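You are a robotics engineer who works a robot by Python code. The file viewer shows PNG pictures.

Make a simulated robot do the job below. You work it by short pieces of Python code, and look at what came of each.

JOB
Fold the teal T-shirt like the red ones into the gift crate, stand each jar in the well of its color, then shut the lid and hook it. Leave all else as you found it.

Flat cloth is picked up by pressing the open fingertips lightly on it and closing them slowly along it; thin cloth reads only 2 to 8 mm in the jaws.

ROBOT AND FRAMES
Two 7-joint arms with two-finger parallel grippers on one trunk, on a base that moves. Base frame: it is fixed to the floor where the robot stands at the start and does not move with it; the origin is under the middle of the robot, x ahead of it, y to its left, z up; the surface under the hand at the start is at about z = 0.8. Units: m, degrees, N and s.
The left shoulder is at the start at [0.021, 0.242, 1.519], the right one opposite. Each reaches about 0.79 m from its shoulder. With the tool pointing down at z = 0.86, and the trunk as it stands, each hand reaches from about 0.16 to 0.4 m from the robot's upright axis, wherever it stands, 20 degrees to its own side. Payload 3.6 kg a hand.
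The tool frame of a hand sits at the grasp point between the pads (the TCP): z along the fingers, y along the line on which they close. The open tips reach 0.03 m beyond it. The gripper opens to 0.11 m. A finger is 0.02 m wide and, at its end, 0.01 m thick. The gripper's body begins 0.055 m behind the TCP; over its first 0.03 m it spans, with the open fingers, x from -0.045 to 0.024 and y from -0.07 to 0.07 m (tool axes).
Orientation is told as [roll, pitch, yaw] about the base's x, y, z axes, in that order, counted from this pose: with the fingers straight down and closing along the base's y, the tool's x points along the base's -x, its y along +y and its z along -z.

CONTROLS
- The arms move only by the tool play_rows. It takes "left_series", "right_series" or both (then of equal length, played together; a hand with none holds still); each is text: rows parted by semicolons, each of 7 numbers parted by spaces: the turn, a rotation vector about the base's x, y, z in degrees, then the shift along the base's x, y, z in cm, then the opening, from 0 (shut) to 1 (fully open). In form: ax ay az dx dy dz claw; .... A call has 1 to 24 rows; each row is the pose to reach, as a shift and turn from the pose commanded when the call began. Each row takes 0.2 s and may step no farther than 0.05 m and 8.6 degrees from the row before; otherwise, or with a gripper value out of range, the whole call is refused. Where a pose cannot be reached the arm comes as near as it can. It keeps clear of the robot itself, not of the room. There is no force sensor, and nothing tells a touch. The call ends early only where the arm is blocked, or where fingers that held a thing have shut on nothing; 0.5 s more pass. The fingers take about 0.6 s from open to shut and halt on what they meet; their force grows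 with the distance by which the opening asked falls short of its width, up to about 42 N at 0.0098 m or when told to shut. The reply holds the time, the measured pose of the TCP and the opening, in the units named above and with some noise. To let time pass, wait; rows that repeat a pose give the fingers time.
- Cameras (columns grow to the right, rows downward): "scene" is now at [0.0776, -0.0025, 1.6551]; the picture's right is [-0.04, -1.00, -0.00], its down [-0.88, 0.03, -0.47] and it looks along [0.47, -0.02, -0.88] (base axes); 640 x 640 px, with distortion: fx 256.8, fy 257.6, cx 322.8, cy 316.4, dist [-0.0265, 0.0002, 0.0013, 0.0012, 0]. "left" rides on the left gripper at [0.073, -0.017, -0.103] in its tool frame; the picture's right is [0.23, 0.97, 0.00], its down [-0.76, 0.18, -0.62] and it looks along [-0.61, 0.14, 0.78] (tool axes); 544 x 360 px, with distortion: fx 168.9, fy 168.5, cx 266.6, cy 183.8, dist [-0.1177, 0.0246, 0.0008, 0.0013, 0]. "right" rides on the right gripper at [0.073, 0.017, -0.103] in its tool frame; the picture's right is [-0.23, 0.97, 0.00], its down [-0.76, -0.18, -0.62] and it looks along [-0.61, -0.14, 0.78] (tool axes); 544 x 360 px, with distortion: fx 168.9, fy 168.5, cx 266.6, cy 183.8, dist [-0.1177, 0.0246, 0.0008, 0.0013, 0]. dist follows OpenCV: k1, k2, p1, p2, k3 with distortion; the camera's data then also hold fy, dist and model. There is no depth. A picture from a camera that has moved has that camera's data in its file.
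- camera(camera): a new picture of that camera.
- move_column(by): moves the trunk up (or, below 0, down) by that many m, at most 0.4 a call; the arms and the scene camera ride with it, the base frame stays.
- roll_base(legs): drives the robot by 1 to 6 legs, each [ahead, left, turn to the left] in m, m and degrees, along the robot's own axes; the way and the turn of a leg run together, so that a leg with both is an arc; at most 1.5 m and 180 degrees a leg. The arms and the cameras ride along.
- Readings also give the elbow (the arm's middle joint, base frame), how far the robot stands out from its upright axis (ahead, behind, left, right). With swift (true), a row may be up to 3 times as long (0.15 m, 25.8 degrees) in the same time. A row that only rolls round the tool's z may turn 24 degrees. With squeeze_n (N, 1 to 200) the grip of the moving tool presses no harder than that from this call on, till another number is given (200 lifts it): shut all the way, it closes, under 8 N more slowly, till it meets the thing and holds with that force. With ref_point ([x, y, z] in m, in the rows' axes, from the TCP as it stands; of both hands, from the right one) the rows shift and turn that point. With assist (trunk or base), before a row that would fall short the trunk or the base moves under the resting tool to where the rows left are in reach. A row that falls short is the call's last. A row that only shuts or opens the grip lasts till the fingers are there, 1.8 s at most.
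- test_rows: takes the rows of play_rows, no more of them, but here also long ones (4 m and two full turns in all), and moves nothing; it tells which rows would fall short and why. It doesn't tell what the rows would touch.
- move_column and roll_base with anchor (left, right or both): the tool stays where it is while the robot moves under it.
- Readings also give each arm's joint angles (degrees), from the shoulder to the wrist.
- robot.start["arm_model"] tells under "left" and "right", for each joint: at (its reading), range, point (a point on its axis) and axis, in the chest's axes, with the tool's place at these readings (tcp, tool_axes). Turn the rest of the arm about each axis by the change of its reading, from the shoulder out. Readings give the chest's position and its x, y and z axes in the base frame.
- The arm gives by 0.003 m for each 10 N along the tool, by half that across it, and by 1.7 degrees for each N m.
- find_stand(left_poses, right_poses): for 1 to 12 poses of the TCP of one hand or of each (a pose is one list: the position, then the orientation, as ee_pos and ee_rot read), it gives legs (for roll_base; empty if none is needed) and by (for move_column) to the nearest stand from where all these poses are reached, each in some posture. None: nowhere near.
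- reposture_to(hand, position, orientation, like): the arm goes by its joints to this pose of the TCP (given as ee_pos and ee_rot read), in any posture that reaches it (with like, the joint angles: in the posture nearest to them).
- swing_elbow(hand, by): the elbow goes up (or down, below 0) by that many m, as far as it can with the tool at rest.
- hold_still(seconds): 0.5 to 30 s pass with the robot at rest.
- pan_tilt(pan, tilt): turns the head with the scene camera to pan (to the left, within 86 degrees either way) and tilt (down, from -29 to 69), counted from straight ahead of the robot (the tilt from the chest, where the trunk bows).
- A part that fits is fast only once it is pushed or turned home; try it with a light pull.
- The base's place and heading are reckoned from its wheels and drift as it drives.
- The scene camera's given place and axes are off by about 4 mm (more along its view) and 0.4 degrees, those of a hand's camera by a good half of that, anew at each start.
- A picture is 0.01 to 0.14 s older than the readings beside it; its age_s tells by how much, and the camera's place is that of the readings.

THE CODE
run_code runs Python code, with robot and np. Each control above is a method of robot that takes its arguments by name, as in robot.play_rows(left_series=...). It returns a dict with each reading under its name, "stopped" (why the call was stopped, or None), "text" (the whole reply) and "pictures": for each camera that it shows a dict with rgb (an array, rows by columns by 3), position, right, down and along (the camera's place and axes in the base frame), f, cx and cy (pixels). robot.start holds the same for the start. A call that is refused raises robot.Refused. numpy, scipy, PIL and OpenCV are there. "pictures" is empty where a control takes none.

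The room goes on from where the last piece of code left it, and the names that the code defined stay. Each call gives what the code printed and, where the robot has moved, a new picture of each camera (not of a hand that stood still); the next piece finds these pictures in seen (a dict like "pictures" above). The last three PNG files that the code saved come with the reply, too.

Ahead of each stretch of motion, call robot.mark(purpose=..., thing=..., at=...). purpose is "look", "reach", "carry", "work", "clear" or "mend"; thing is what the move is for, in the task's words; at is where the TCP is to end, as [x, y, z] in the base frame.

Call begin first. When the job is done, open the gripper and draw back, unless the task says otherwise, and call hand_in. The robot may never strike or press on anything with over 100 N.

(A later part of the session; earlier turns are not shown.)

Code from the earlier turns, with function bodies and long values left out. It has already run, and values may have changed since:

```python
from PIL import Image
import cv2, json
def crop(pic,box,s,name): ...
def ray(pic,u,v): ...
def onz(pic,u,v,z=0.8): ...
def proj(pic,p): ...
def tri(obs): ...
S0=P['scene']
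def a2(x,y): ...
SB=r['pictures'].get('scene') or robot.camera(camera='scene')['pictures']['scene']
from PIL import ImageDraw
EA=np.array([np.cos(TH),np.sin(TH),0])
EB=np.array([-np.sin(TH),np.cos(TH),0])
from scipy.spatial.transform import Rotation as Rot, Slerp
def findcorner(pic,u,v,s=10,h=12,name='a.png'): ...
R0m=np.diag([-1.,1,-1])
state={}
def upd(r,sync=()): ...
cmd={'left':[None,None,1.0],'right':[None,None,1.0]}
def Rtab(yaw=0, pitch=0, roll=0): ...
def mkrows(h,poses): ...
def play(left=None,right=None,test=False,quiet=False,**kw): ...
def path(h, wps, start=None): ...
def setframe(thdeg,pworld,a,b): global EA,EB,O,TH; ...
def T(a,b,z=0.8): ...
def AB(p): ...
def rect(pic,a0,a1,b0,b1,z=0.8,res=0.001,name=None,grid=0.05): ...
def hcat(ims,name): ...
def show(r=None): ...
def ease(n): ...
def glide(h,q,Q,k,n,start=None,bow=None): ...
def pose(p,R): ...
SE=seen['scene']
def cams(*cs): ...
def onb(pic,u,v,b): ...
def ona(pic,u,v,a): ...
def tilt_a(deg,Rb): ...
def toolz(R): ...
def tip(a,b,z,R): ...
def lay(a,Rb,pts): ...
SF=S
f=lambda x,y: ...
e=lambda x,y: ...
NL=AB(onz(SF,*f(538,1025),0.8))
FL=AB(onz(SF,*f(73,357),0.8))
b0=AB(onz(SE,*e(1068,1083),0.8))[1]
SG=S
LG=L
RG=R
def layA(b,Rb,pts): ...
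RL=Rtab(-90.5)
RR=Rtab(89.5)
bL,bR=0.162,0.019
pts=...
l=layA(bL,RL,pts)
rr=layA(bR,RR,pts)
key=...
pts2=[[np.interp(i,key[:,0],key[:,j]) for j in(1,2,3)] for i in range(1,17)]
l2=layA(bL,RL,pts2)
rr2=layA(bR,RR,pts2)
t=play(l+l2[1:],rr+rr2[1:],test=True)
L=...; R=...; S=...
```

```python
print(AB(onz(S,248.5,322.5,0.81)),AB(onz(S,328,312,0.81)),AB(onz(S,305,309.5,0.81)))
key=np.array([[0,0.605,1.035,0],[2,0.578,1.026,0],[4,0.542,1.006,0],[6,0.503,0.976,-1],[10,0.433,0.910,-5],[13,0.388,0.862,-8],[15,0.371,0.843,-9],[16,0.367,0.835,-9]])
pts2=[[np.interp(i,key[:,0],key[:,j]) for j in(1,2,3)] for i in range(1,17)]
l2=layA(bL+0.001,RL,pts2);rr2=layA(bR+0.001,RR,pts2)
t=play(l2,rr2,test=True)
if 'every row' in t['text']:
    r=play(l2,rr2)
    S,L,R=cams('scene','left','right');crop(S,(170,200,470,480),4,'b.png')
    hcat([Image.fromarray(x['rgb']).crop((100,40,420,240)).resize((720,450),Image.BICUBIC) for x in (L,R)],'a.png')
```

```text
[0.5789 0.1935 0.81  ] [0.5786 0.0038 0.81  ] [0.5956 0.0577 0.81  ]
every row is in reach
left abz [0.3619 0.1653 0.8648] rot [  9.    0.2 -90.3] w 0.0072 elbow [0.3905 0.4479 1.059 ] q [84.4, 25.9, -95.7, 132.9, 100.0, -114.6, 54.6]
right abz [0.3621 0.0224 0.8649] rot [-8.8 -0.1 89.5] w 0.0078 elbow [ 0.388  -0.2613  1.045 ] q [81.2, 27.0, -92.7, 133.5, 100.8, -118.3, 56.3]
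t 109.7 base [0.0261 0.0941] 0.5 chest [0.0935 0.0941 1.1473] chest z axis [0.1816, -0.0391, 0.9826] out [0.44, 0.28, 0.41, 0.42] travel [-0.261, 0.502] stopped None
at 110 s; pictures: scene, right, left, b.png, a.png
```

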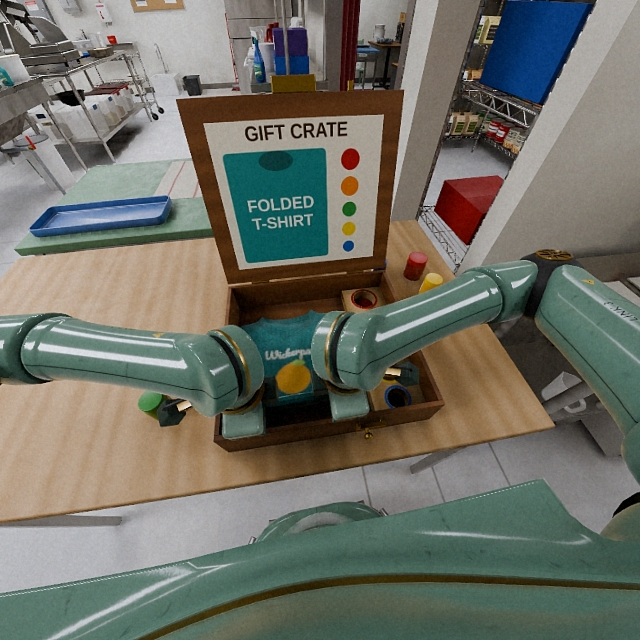

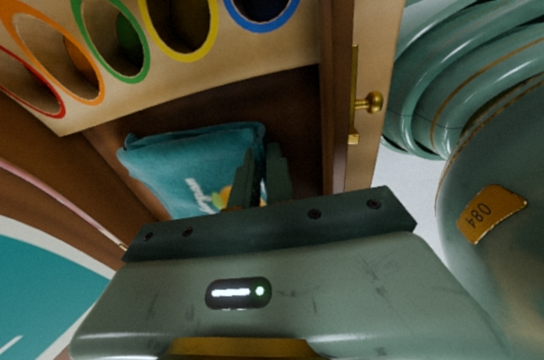

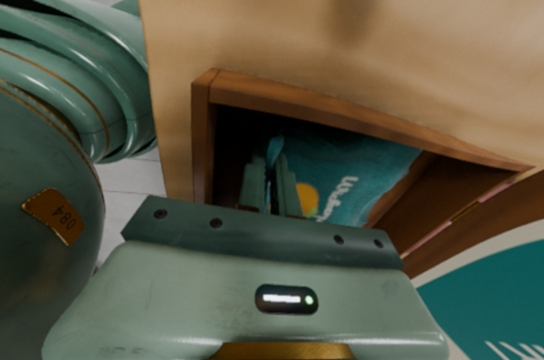

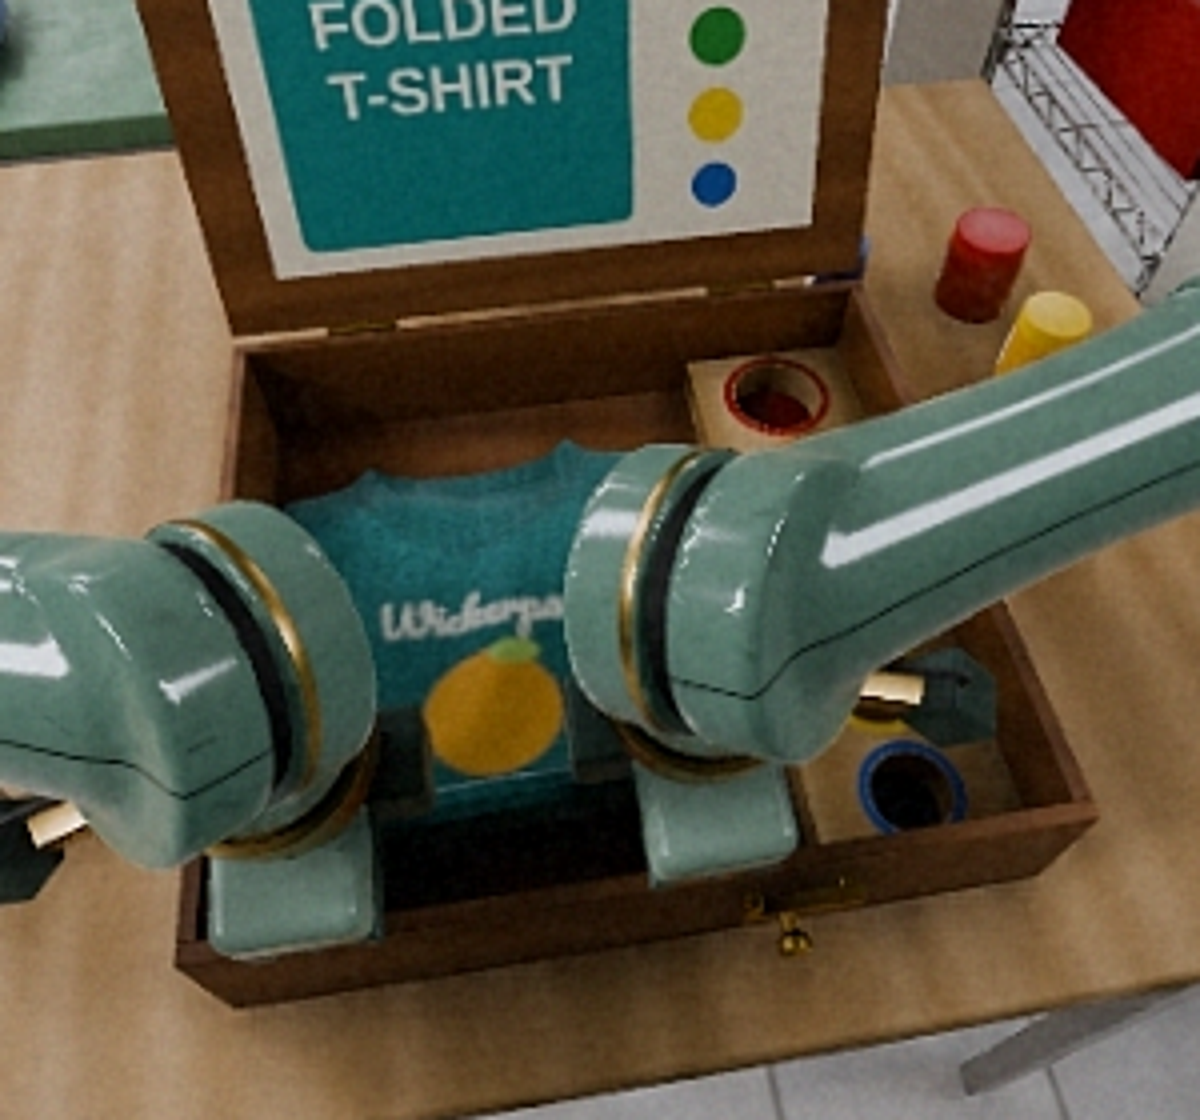

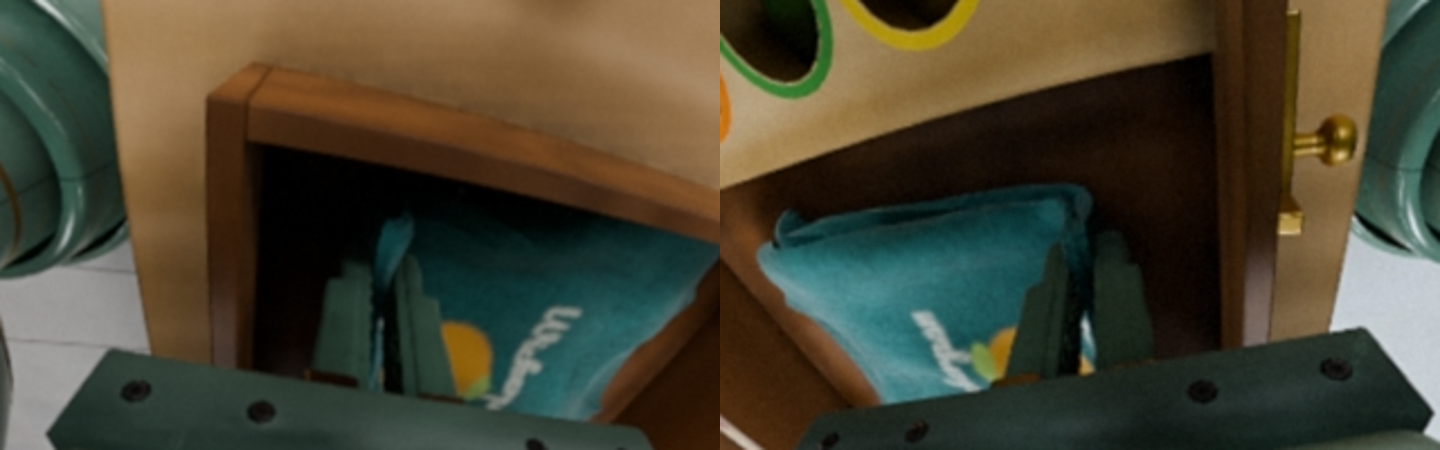

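```python
RH=R;SH=S
robot.mark(purpose="clear",thing="teal T-shirt",at=list(T(0.36,bL,0.95)))
pts=[[0.366,0.829,-9,0],[0.366,0.826,-8,0.2],[0.365,0.826,-7,0.23],[0.363,0.827,-5,0.23],[0.359,0.833,-2,0.23],[0.357,0.846,0,0.23],[0.357,0.866,0,0.23],[0.358,0.89,0,0.25],[0.362,0.915,0,0.3]]
l=layA(bL+0.001,RL,pts);rr=layA(bR+0.001,RR,pts)
l+=glide('left',T(0.39,0.34,0.985),Rtab(-30),0.65,10,start=l[-1]);rr+=glide('right',T(0.47,-0.215,0.985),Rtab(0),0.7,12,start=rr[-1])
l+=[l[-1]]*2
t=play(l,rr,test=True)
if 'every row' in t['text']:
    r=play(l,rr)
    S,L,R=cams('scene','left','right');crop(S,(170,200,470,480),4,'b.png')
    rect(S,0.25,0.75,-0.35,0.42,z=0.835,name='a.png',res=0.0006)
```

```text
every row is in reach
Traceback (most recent call last):
  File "code38", line 10, in <module>
    r=play(l,rr)
  File "code10", line 24, in play
    r=robot.play_rows(**a,**kw);upd(r)
Refused: row 14 steps farther than a row can; nothing moved
at 111 s; pictures: scene
```

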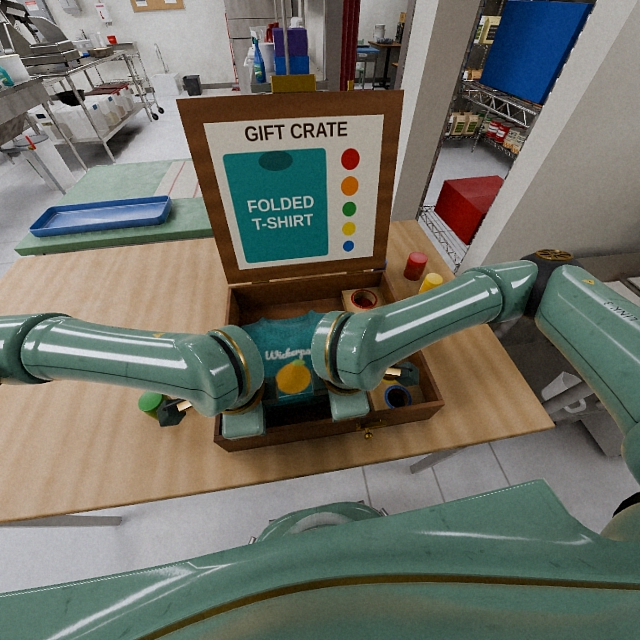

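```python
crop(SG,(335,240,465,425),7,'a.png')
crop(RH,(0,0,400,170),3.5,'b.png')
hcat([rect(SG,0.3,0.65,-0.15,0.0,z=0.838,res=0.0004,grid=0.025),rect(RG,0.3,0.65,-0.15,0.0,z=0.838,res=0.0004,grid=0.025),rect(RH,0.3,0.65,-0.15,0.0,z=0.838,res=0.0004,grid=0.025),rect(LG,0.3,0.65,-0.15,0.0,z=0.838,res=0.0004,grid=0.025)],'c.png')
```

```text
at 111 s; pictures: a.png, b.png, c.png
```

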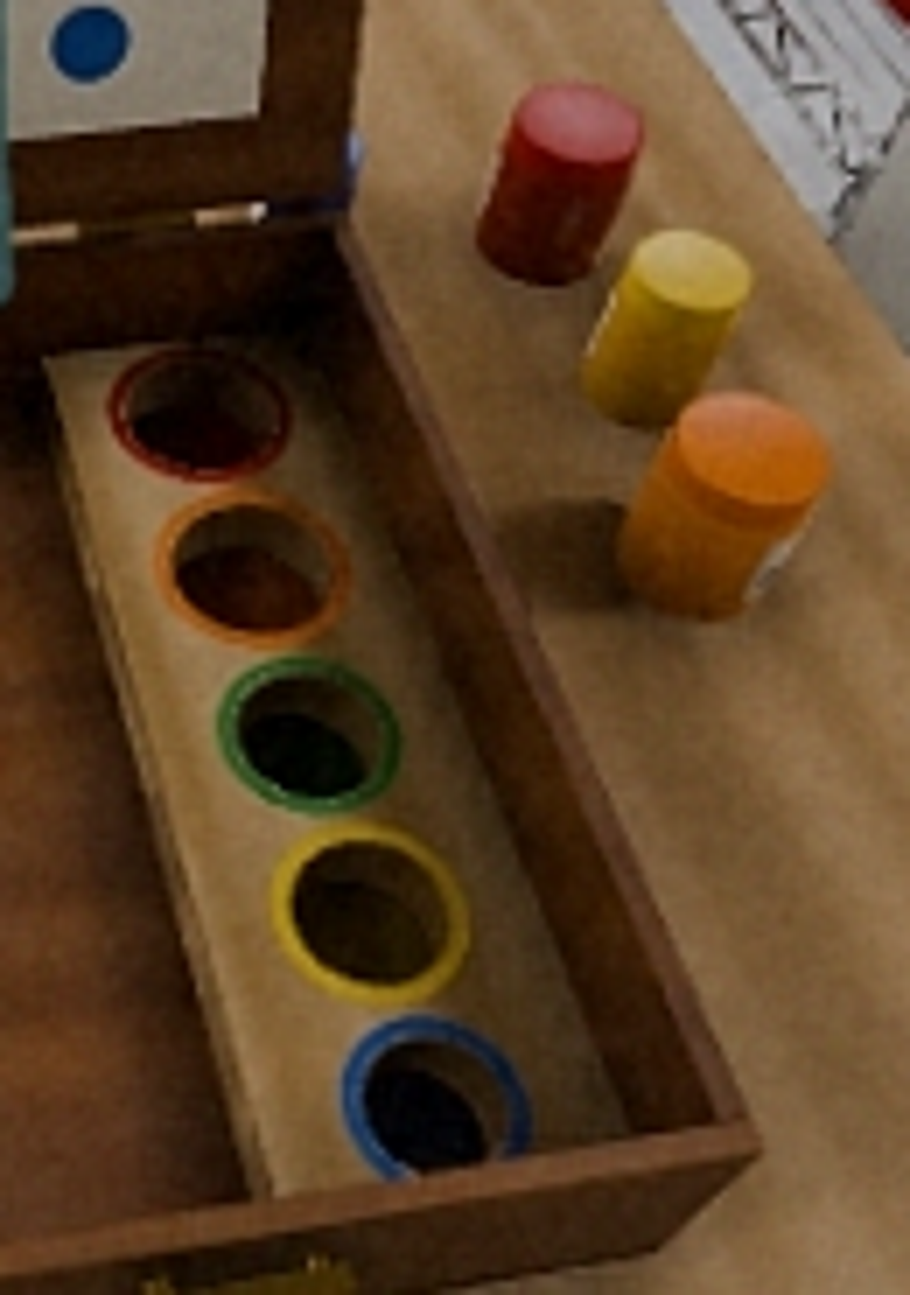

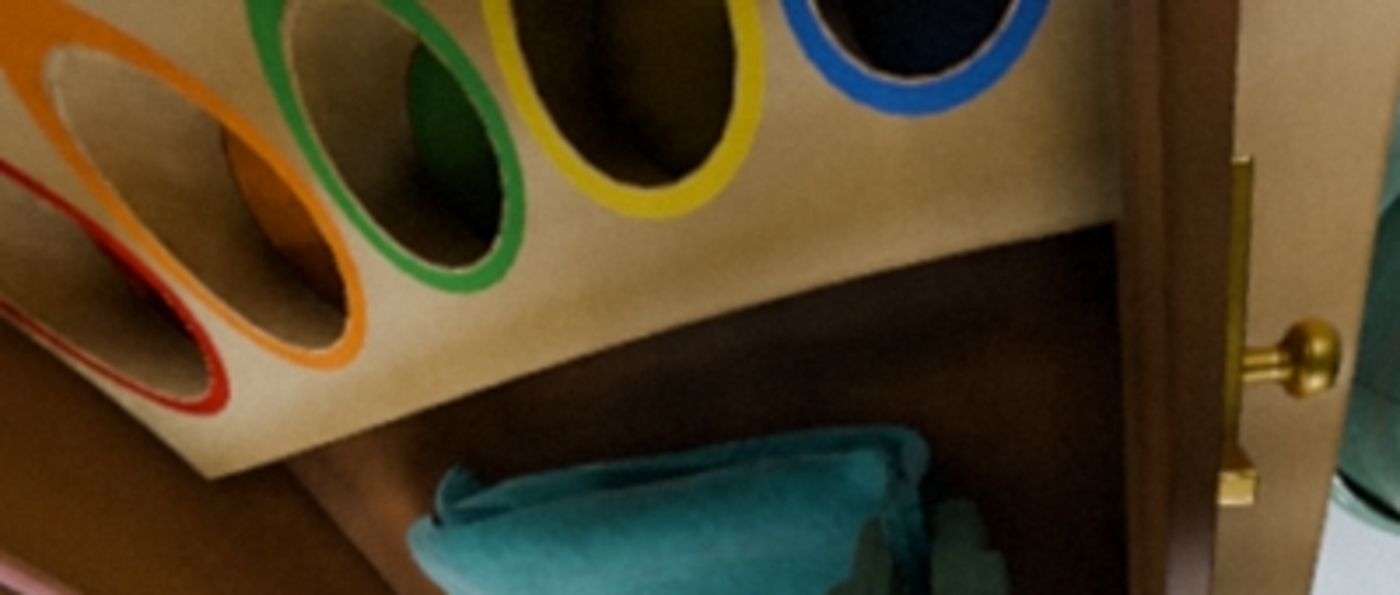

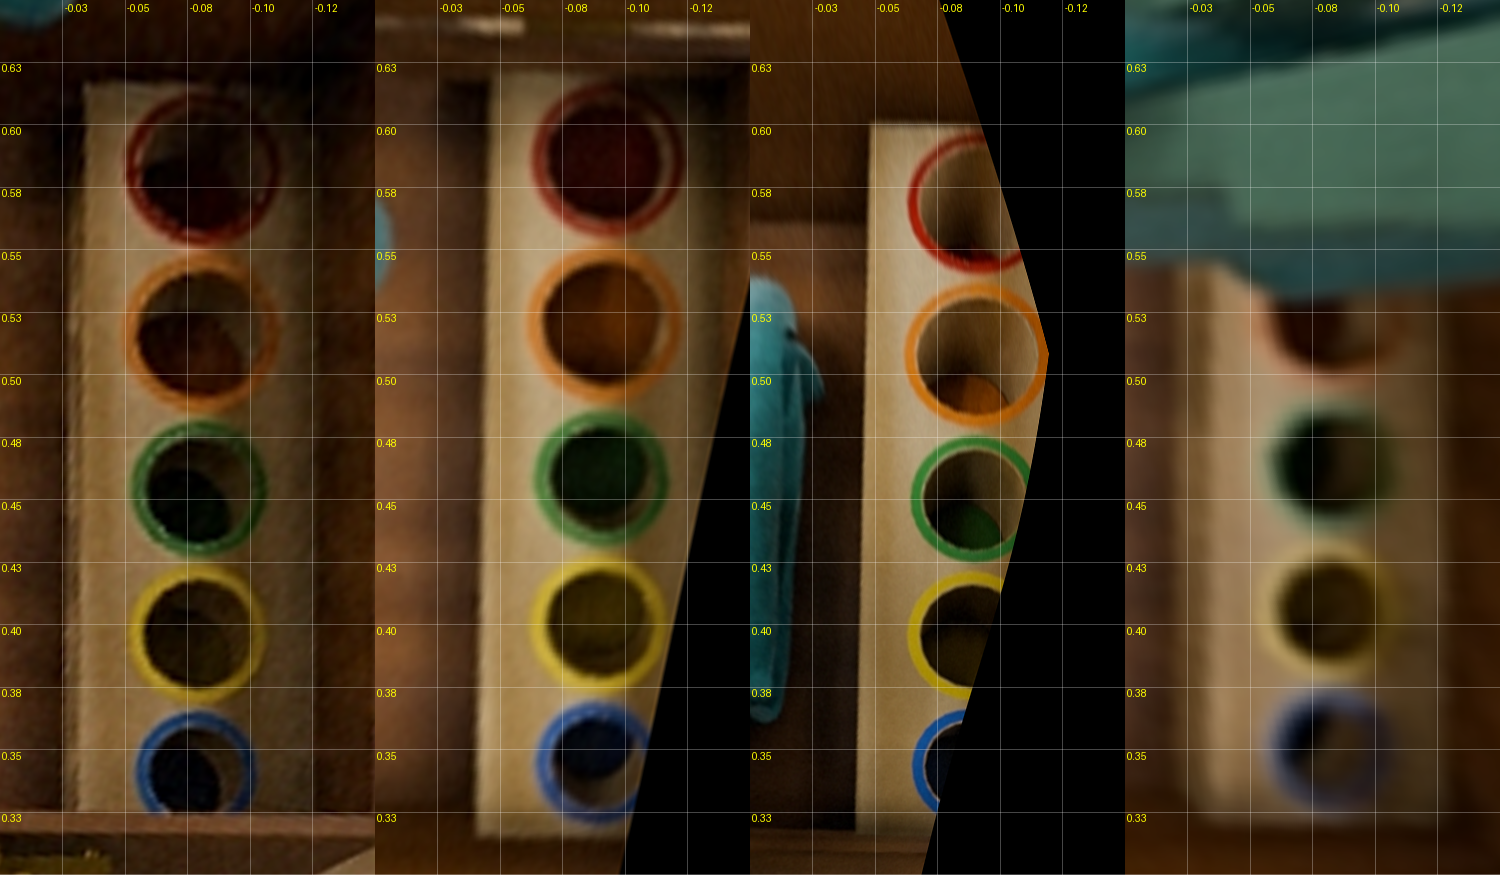

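```python
g=lambda x,y:(335+x/7-.5,240+y/7-.5)
def circ(a,b,z,r,n=60):
    t=np.linspace(0,2*np.pi,n);return np.array([T(a+r*np.cos(x),b+r*np.sin(x),z) for x in t])
def overlay(pic,box,s,curves,name=None,gam=1.0):
    arr=np.clip((pic['rgb']/255.)**gam*255,0,255).astype(np.uint8)
    im=Image.fromarray(arr).crop(box);im=im.resize((int(im.width*s),int(im.height*s)),Image.BICUBIC);d=ImageDraw.Draw(im)
    for c in curves:
        uv=(proj(pic,c)+0.5-np.array(box[:2]))*s
        d.line([tuple(x) for x in uv],fill=(0,255,255),width=1)
    if name: im.save(name)
    return im
def cyl(a,b,r,h,z0=0.8): return [circ(a,b,z0,r),circ(a,b,z0+h,r)]
for n,top,bot in(('red',(578,122),(535,240)),('yel',(692,270),(640,382)),('or',(753,447),(692,558))):
    B=AB(onz(SG,*g(*bot),0.8));print(n,B,ona(SG,*g(*top),B[0]),onb(SG,*g(*top),B[1]))
gg=lambda x,y:(120+x/3-.5,60+y/3-.5)
B=AB(onz(SG,*gg(133,1049),0.8));print('green',B,onb(SG,*gg(90,1020),B[1]))
J=dict(red=[0.665,-0.258,0.0235,0.063],yel=[0.587,-0.262,0.02,0.063],orange=[0.512,-0.236,0.0235,0.063],green=[0.398,0.345,0.02,0.063])
overlay(SG,(385,240,465,340),12,sum([cyl(*J[k]) for k in('red','yel','orange')],[]),'a.png',0.7)
overlay(SG,(130,380,190,430),12,cyl(*J['green']),'b.png',0.7)
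crop(S0,(375,265,435,345),12,'c.png')
```

```text
red [ 0.6824 -0.2513  0.8   ] [ 0.6824 -0.2516  0.8593] [ 0.6821 -0.2513  0.8596]
yel [ 0.6027 -0.2612  0.8   ] [ 0.6027 -0.2614  0.8572] [ 0.6024 -0.2612  0.8575]
or [ 0.5219 -0.245   0.8   ] [ 0.5219 -0.2447  0.8586] [ 0.5221 -0.245   0.8582]
green [0.4047 0.3562 0.8   ] [0.4046 0.3562 0.8518]
at 111 s; pictures: a.png, b.png, c.png
```

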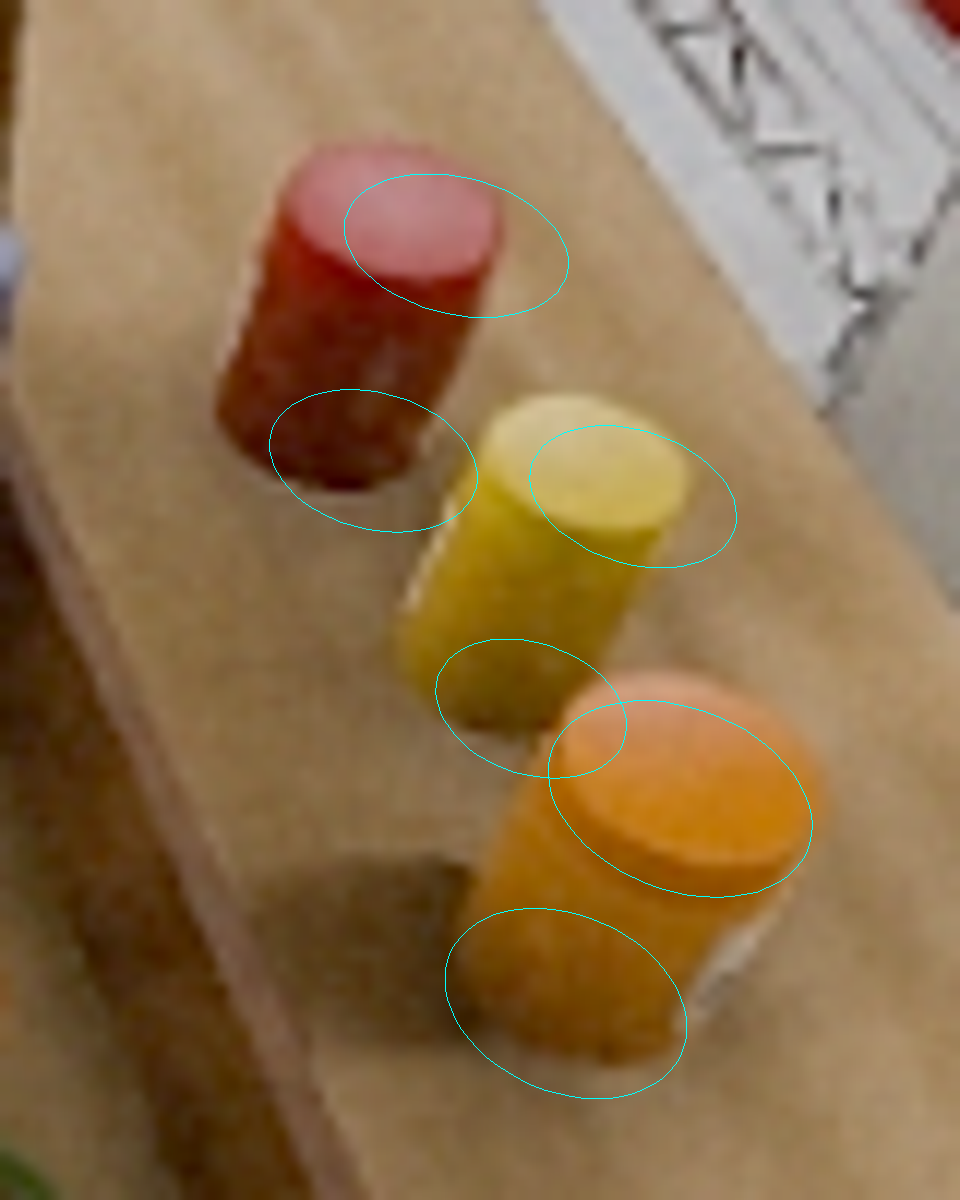

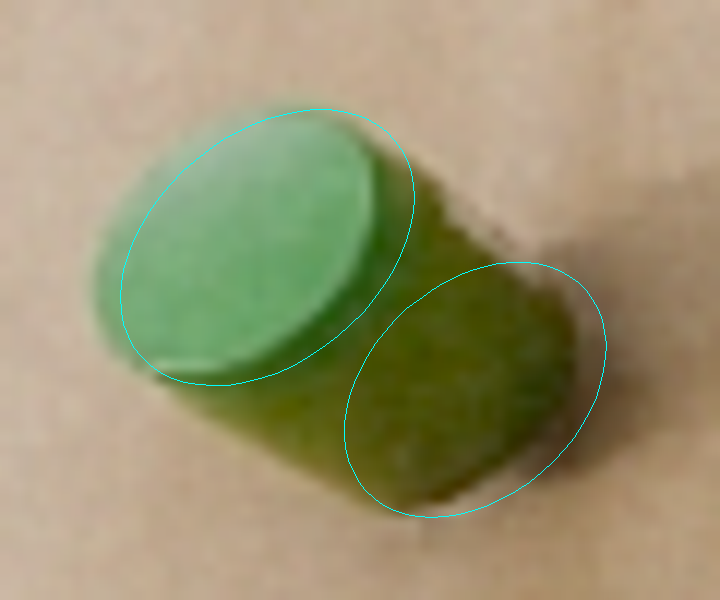

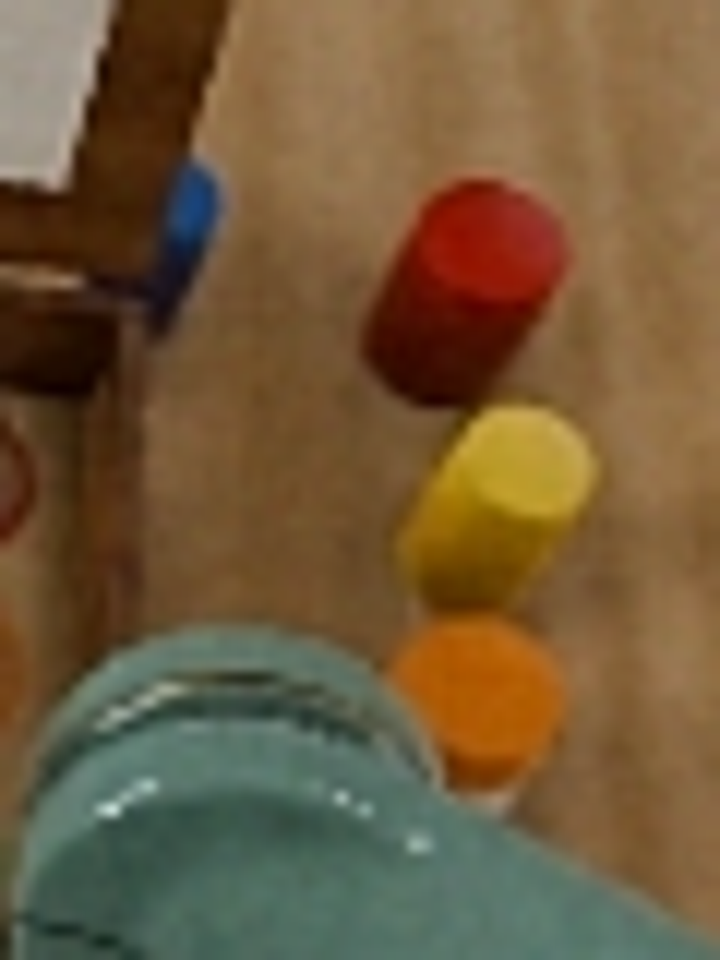

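```python
robot.mark(purpose="clear",thing="teal T-shirt",at=list(T(0.36,bL,0.95)))
pts=[[0.366,0.829,-9,0],[0.366,0.826,-8,0.2],[0.365,0.826,-7,0.23],[0.363,0.827,-5,0.23],[0.359,0.833,-2,0.23],[0.357,0.846,0,0.23],[0.357,0.866,0,0.23],[0.358,0.89,0,0.25],[0.362,0.915,0,0.3]]
l=layA(bL+0.001,RL,pts);rr=layA(bR+0.001,RR,pts)
l+=glide('left',T(0.404,0.353,0.945),Rtab(-30),0.62,14,start=l[-1],bow=[0,0,0.015]);rr+=glide('right',T(0.522,-0.251,0.945),Rtab(0),0.68,14,start=rr[-1],bow=[0,0,0.015])
r=play(l,rr)
S,L,R=cams('scene','left','right');crop(S,(190,250,450,460),5,'b.png')
rect(S,0.28,0.68,-0.15,0.27,z=0.825,name='a.png',res=0.0005)
```

```text
left abz [0.4039 0.3546 0.9448] rot [ -0.1  -0.1 -30.1] w 0.0663 elbow [0.2636 0.6094 1.1412] q [99.6, 65.7, -90.9, 133.1, 122.8, -107.8, 71.5]
right abz [ 0.5217 -0.2497  0.9452] rot [0.1 0.2 0.2] w 0.0732 elbow [ 0.282  -0.4118  1.1351] q [97.0, 63.2, -86.8, 102.7, 124.1, -110.0, 75.1]
t 116.3 base [0.0261 0.0941] 0.5 chest [0.0932 0.094  1.1478] chest z axis [0.181, -0.039, 0.9827] out [0.55, 0.28, 0.57, 0.57] travel [-0.261, 0.502] stopped None
at 116 s; pictures: scene, right, left, b.png, a.png
```

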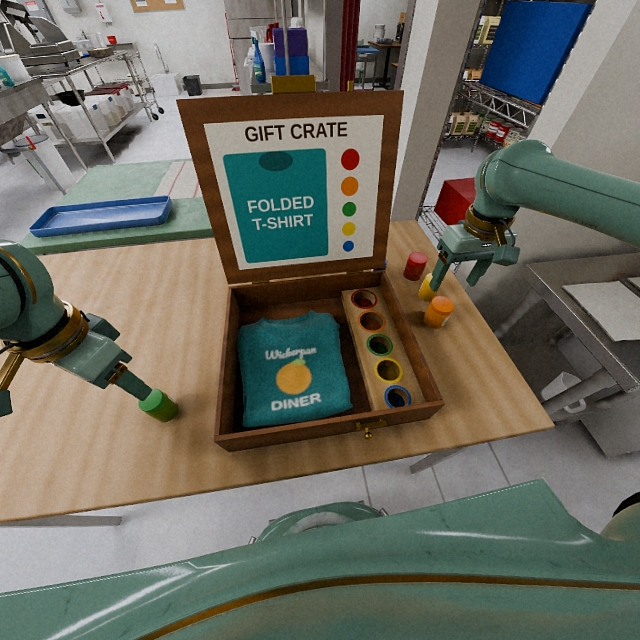

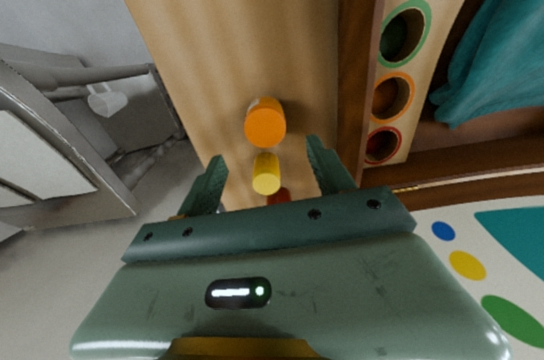

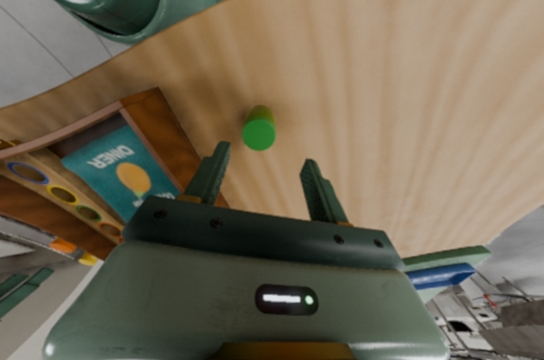

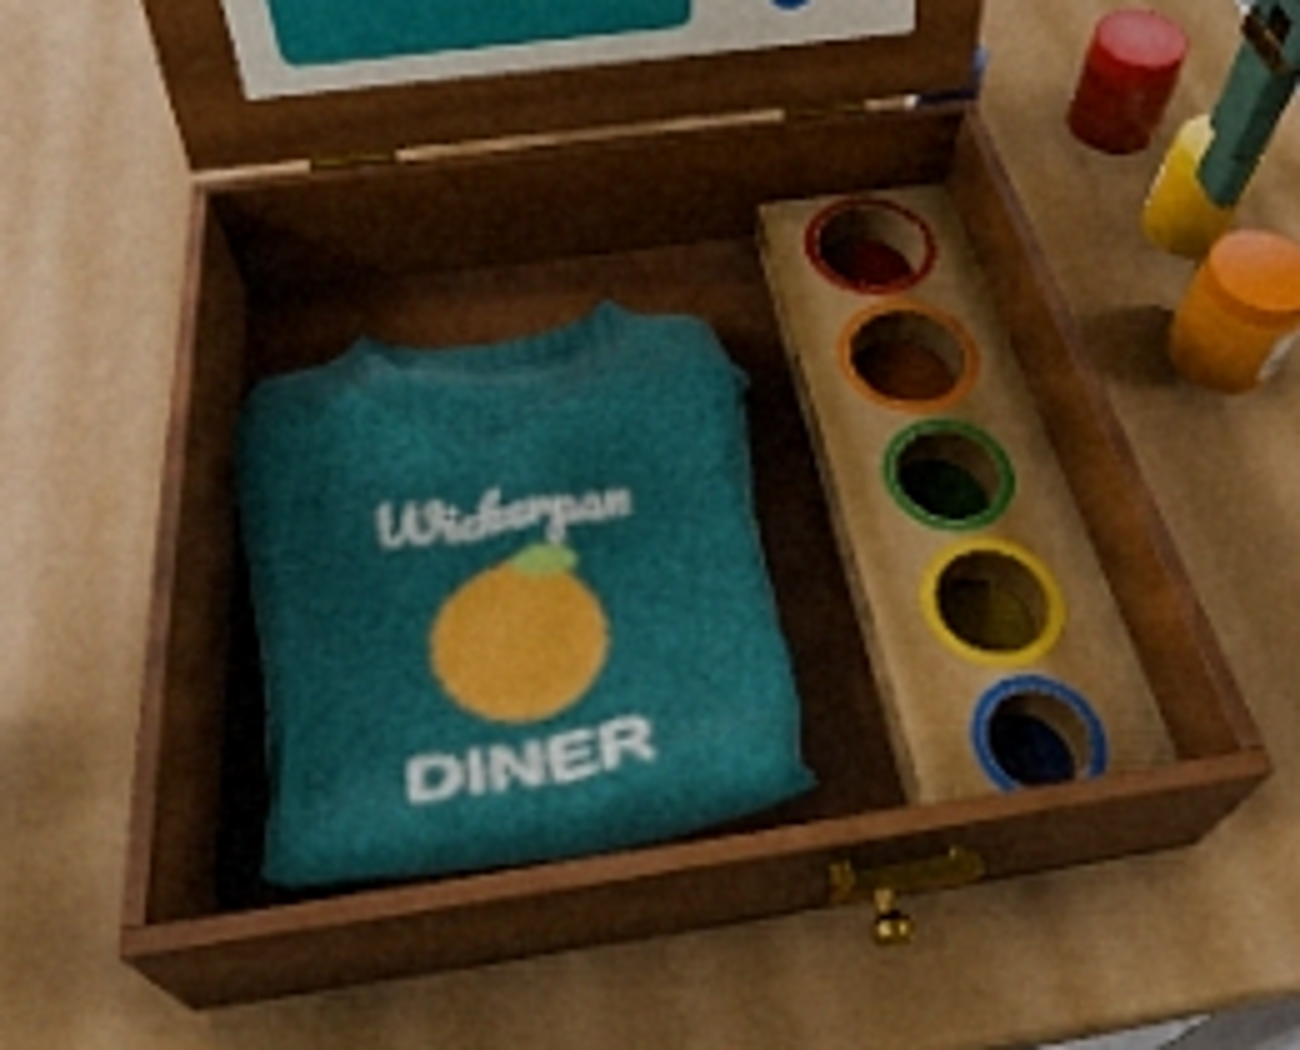

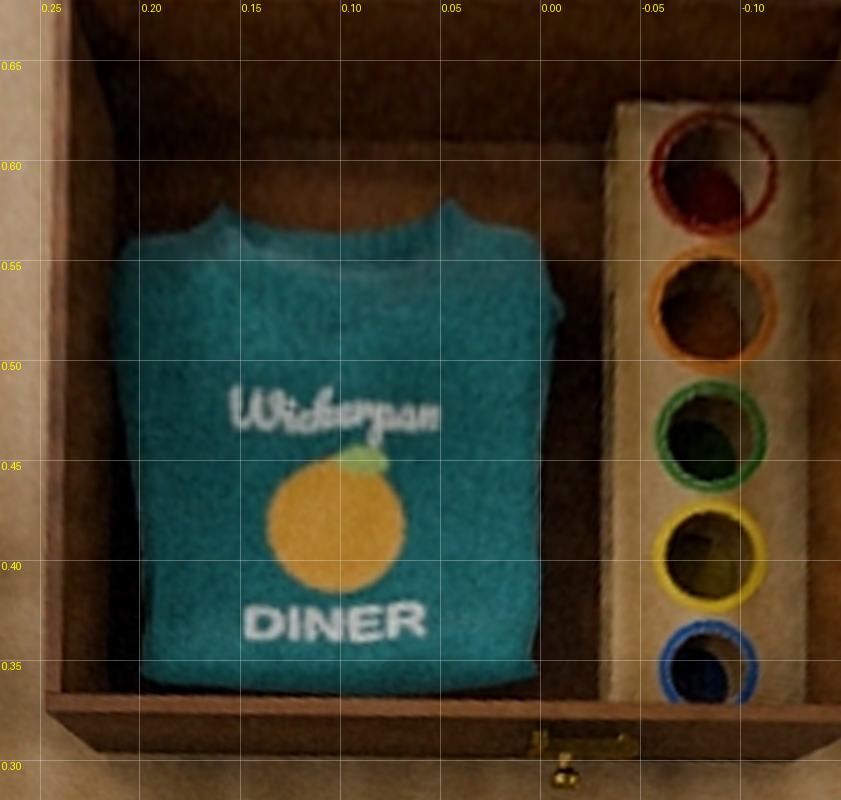

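```python
SI,LI,RI=S,L,R
def az(pic,u,v):
    o,d=ray(pic,u,v);return AB(o)[:2],np.array([d@EA,d@EB])
def isect(x,y):
    A=np.array([x[1],-y[1]]).T;t=np.linalg.solve(A,y[0]-x[0]);return x[0]+x[1]*t[0]
print('wall edge',isect(az(SI,500,192),az(SB,560,220)),isect(az(SI,500,192),az(SE,228,100)))
print('steel table',AB(onz(SI,525,263,0.9)),AB(onz(SI,640,252,0.9)),AB(onz(SI,625,390,0.9)))
def colmask(pic,name):
    hsv=cv2.cvtColor(np.ascontiguousarray(pic['rgb']),cv2.COLOR_RGB2HSV).astype(int);return hsv
hcat([rect(RI,0.48,0.66,-0.31,-0.19,z=0.859,res=0.00025,grid=0.01),rect(LI,0.35,0.46,0.30,0.41,z=0.854,res=0.00025,grid=0.01)],'a.png')
def toolpts(h,pts):
    R=Rot.from_euler('xyz',state[h+'_ee_rot'],degrees=True).as_matrix()@R0m
    return np.array(state[h+'_ee_pos'])+np.array(pts)@R.T
def fingers(h,ov=0):
    w=state[h+'_width']/2;out=[]
    for s in(1,-1):
        out.append(toolpts(h,[[0.01,s*w,-0.02],[0.01,s*w,0.03],[0.01,s*(w+0.01),0.03],[0.01,s*(w+0.01),0.012],[0.01,s*(w+0.016),0.012],[0.01,s*(w+0.016),-0.02]]))
        out.append(toolpts(h,[[0.01,s*w,0.03],[-0.01,s*w,0.03],[-0.01,s*w,-0.02]]))
    return out
hcat([overlay(LI,(180,90,370,230),4,fingers('left'),gam=0.7),overlay(RI,(180,90,370,230),4,fingers('right'),gam=0.7)],'b.png')
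```

```text
wall edge [ 1.1127 -0.8231] [ 0.7441 -0.4589]
steel table [ 0.5757 -0.466   0.9   ] [ 0.5689 -0.7994  0.9   ] [ 0.2664 -0.4313  0.9   ]
at 116 s; pictures: a.png, b.png
```

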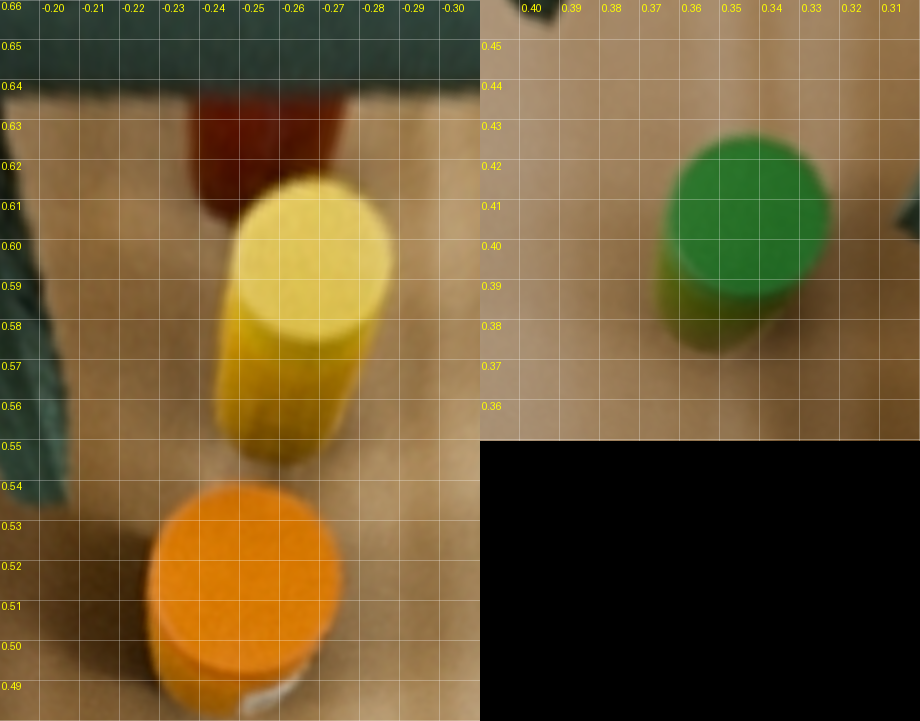

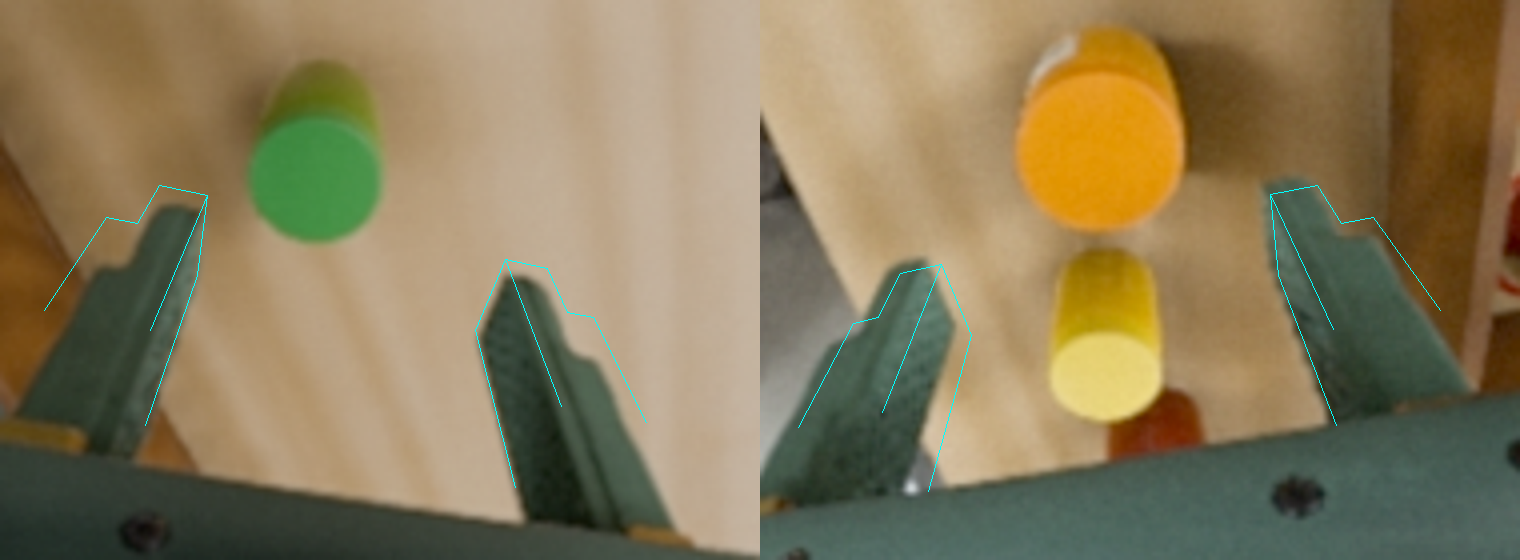

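```python
CO={'left':np.array([-0.002,-0.0005,0]),'right':np.array([0.003,-0.0022,0])}
def fix(pic,h,rot=None):
    R=Rot.from_euler('xyz',rot if rot is not None else state[h+'_ee_rot'],degrees=True).as_matrix()@R0m
    q=dict(pic);q['position']=np.array(pic['position'])-R@CO[h];return q
def hc(h): return fix(robot.camera(camera=h)['pictures'][h],h)
RIc=fix(RI,'right');LIc=fix(LI,'left')
robot.mark(purpose="reach",thing="orange jar and green jar",at=list(T(0.5185,-0.2493,0.864)))
l=glide('left',T(0.4043,0.344,0.860),None,0.56,6);rr=glide('right',T(0.5185,-0.2493,0.864),None,0.63,6)
l.append((l[-1][0],l[-1][1],0));rr.append((rr[-1][0],rr[-1][1],0))
r=play(l,rr,squeeze_n=20)
L,R=hc('left'),hc('right')
hcat([overlay(L,(180,90,370,230),4,cyl(0.4043,0.344,0.0202,0.054),gam=0.7),overlay(R,(180,90,370,230),4,cyl(0.5185,-0.2493,0.024,0.059),gam=0.7)],'b.png')
hcat([rect(RIc,0.42,0.65,-0.15,-0.03,z=0.827,res=0.00025,grid=0.01)],'a.png')
```

```text
left abz [0.4044 0.3452 0.8597] rot [ -0.1  -0.1 -30.1] w 0.0411 elbow [0.274  0.5993 1.0999] q [86.1, 62.3, -93.8, 129.8, 103.9, -98.0, 68.4]
right abz [ 0.518  -0.2482  0.8643] rot [-0.1 -0.1  0.2] w 0.0471 elbow [ 0.2814 -0.4091  1.1029] q [86.0, 62.2, -87.3, 101.5, 110.8, -97.6, 69.7]
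t 120.5 base [0.0261 0.0941] 0.5 chest [0.0933 0.094  1.1478] chest z axis [0.1811, -0.0391, 0.9827] out [0.54, 0.28, 0.57, 0.57] travel [-0.261, 0.502] stopped None
at 120 s; pictures: scene, right, left, b.png, a.png
```

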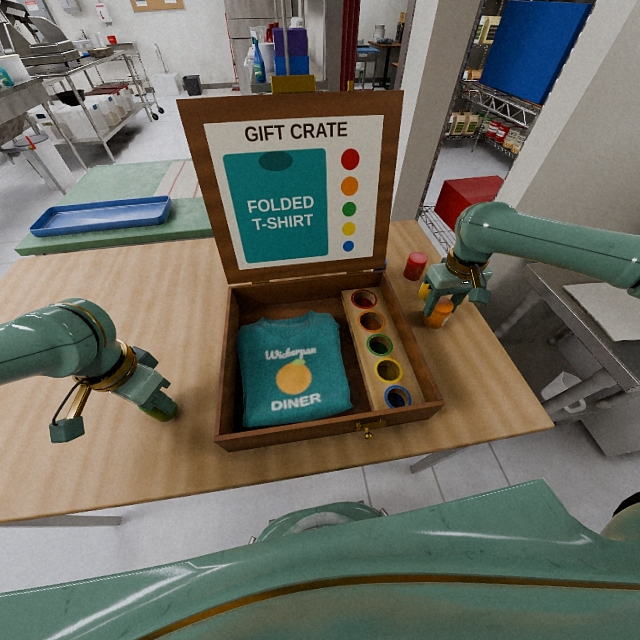

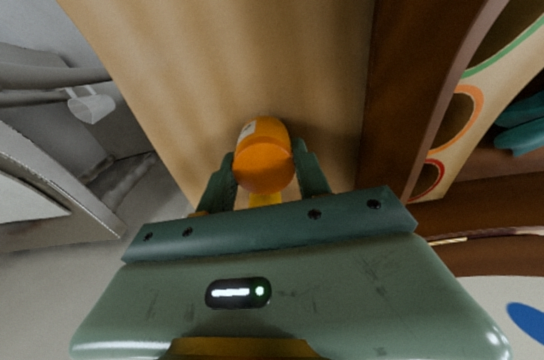

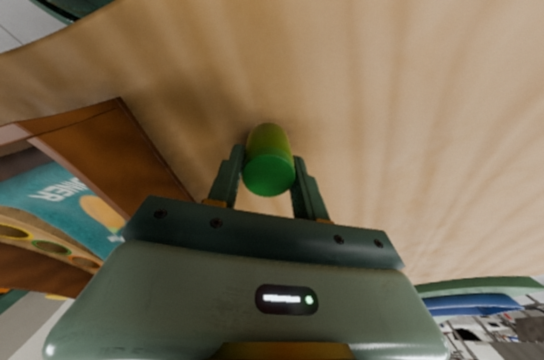

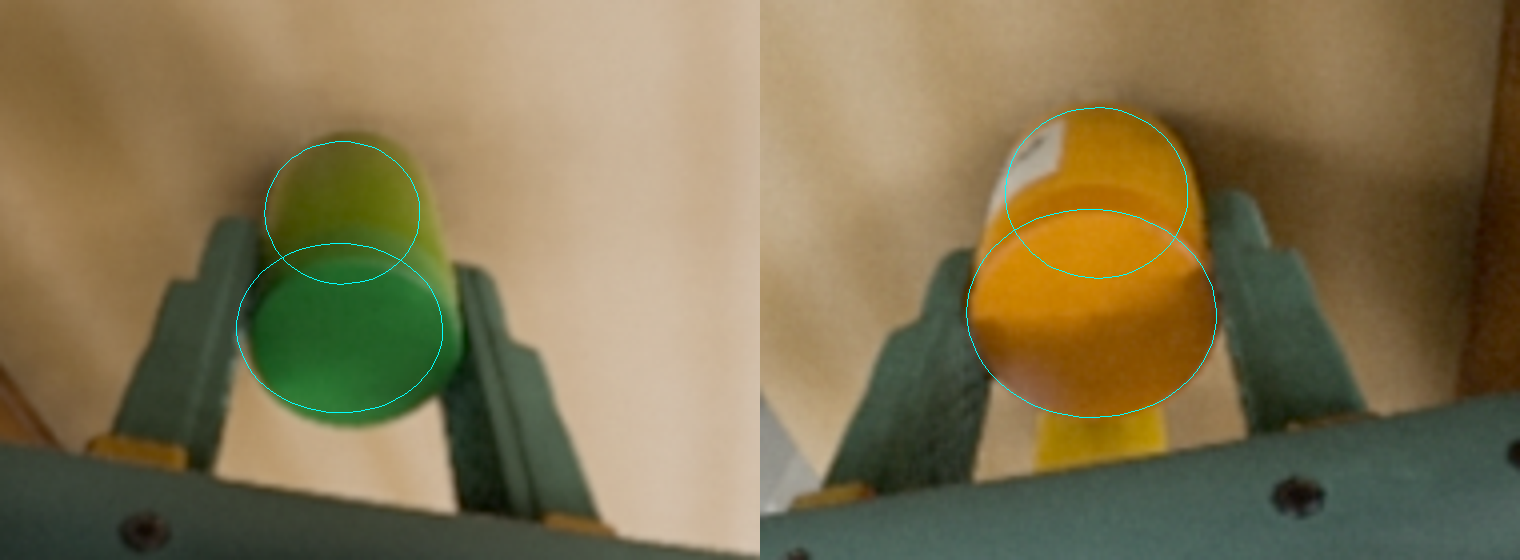

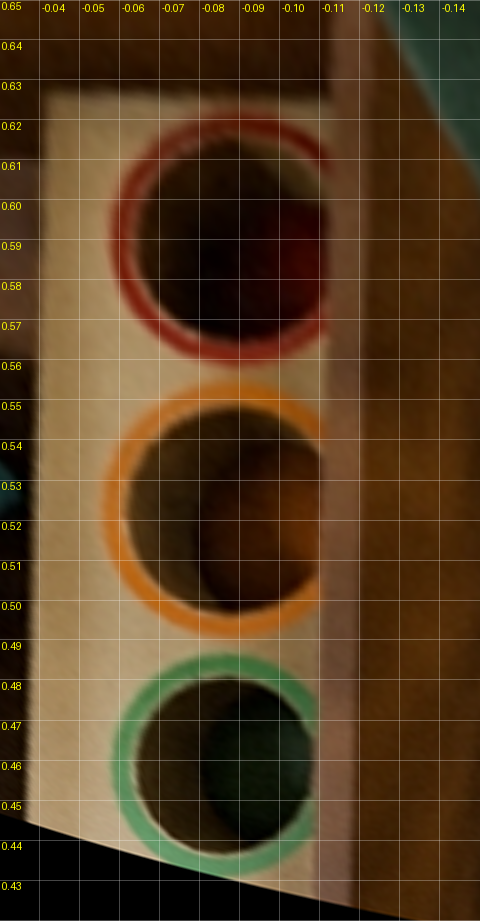

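```python
from scipy.interpolate import PchipInterpolator
def curve(h,wps,n=None,start=None,step=0.03):
    # smooth path through (a,b,z[,Rot,grip]) waypoints, eased at both ends
    p,R,g=start if start is not None else cmd[h]
    Ps=[np.array(p)];Rs=[R];Gs=[g]
    for w in wps:
        Ps.append(T(*w[:3]));Rs.append(w[3] if len(w)>3 and w[3] is not None else Rs[-1]);Gs.append(w[4] if len(w)>4 else Gs[-1])
    Ps=np.array(Ps)
    d=[max(np.linalg.norm(Ps[i+1]-Ps[i]),(Rs[i+1]*Rs[i].inv()).magnitude()*step/np.radians(6),1e-4) for i in range(len(Ps)-1)]
    s=np.r_[0,np.cumsum(d)]
    if n is None: n=int(np.ceil(s[-1]/step))+1
    tt=np.clip(ease(n)*s[-1],0,s[-1])
    pp=PchipInterpolator(s,Ps)(tt);sl=Slerp(s,Rot.concatenate(Rs))(tt);gg_=np.interp(tt,s,Gs)
    return [(pp[i],sl[i],gg_[i]) for i in range(n)]
robot.mark(purpose="carry",thing="orange jar",at=list(T(0.5225,-0.0875,0.872)))
rr=curve('right',[(0.5185,-0.247,0.92),(0.519,-0.21,0.958),(0.521,-0.15,0.965),(0.5225,-0.097,0.957),(0.5225,-0.0875,0.935),(0.5225,-0.0875,0.902)],n=14)
l=curve('left',[(0.4043,0.343,0.92),(0.41,0.30,0.962),(0.43,0.16,0.965)],n=14)
r=play(l,rr)
R=hc('right')
ja=AB(state['right_ee_pos'])
def jarcurves(h,r,ht,dz,off=(0,0)):
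    return [toolpts(h,[[off[0]+r*np.cos(x),off[1]+r*np.sin(x),z] for x in np.linspace(0,2*np.pi,60)]) for z in(dz,dz-ht)]
overlay(R,(190,40,350,210),7,jarcurves('right',0.024,0.059,0.064)+[circ(0.5225,-0.0875,0.827,0.026),circ(0.5225,-0.0875,0.827,0.032),circ(0.4585,-0.086,0.827,0.0225)],'a.png',0.7)
rect(R,0.31,0.58,-0.16,-0.02,z=0.827,res=0.00025,grid=0.01,name='b.png')
```

```text
left abz [0.4301 0.1609 0.965 ] rot [  0.1  -0.1 -30. ] w 0.0411 elbow [0.4027 0.4487 1.166 ] q [105.1, 26.1, -92.6, 117.1, 126.7, -106.1, 94.2]
right abz [ 0.5221 -0.0868  0.9025] rot [-0.1 -0.1  0.2] w 0.0471 elbow [ 0.3664 -0.3308  1.115 ] q [94.0, 41.3, -90.7, 104.2, 116.6, -104.4, 96.0]
t 123.8 base [0.0261 0.0941] 0.6 chest [0.0934 0.094  1.1478] chest z axis [0.1811, -0.0391, 0.9827] out [0.55, 0.28, 0.41, 0.49] travel [-0.261, 0.502] stopped None
at 124 s; pictures: scene, right, left, a.png, b.png
```

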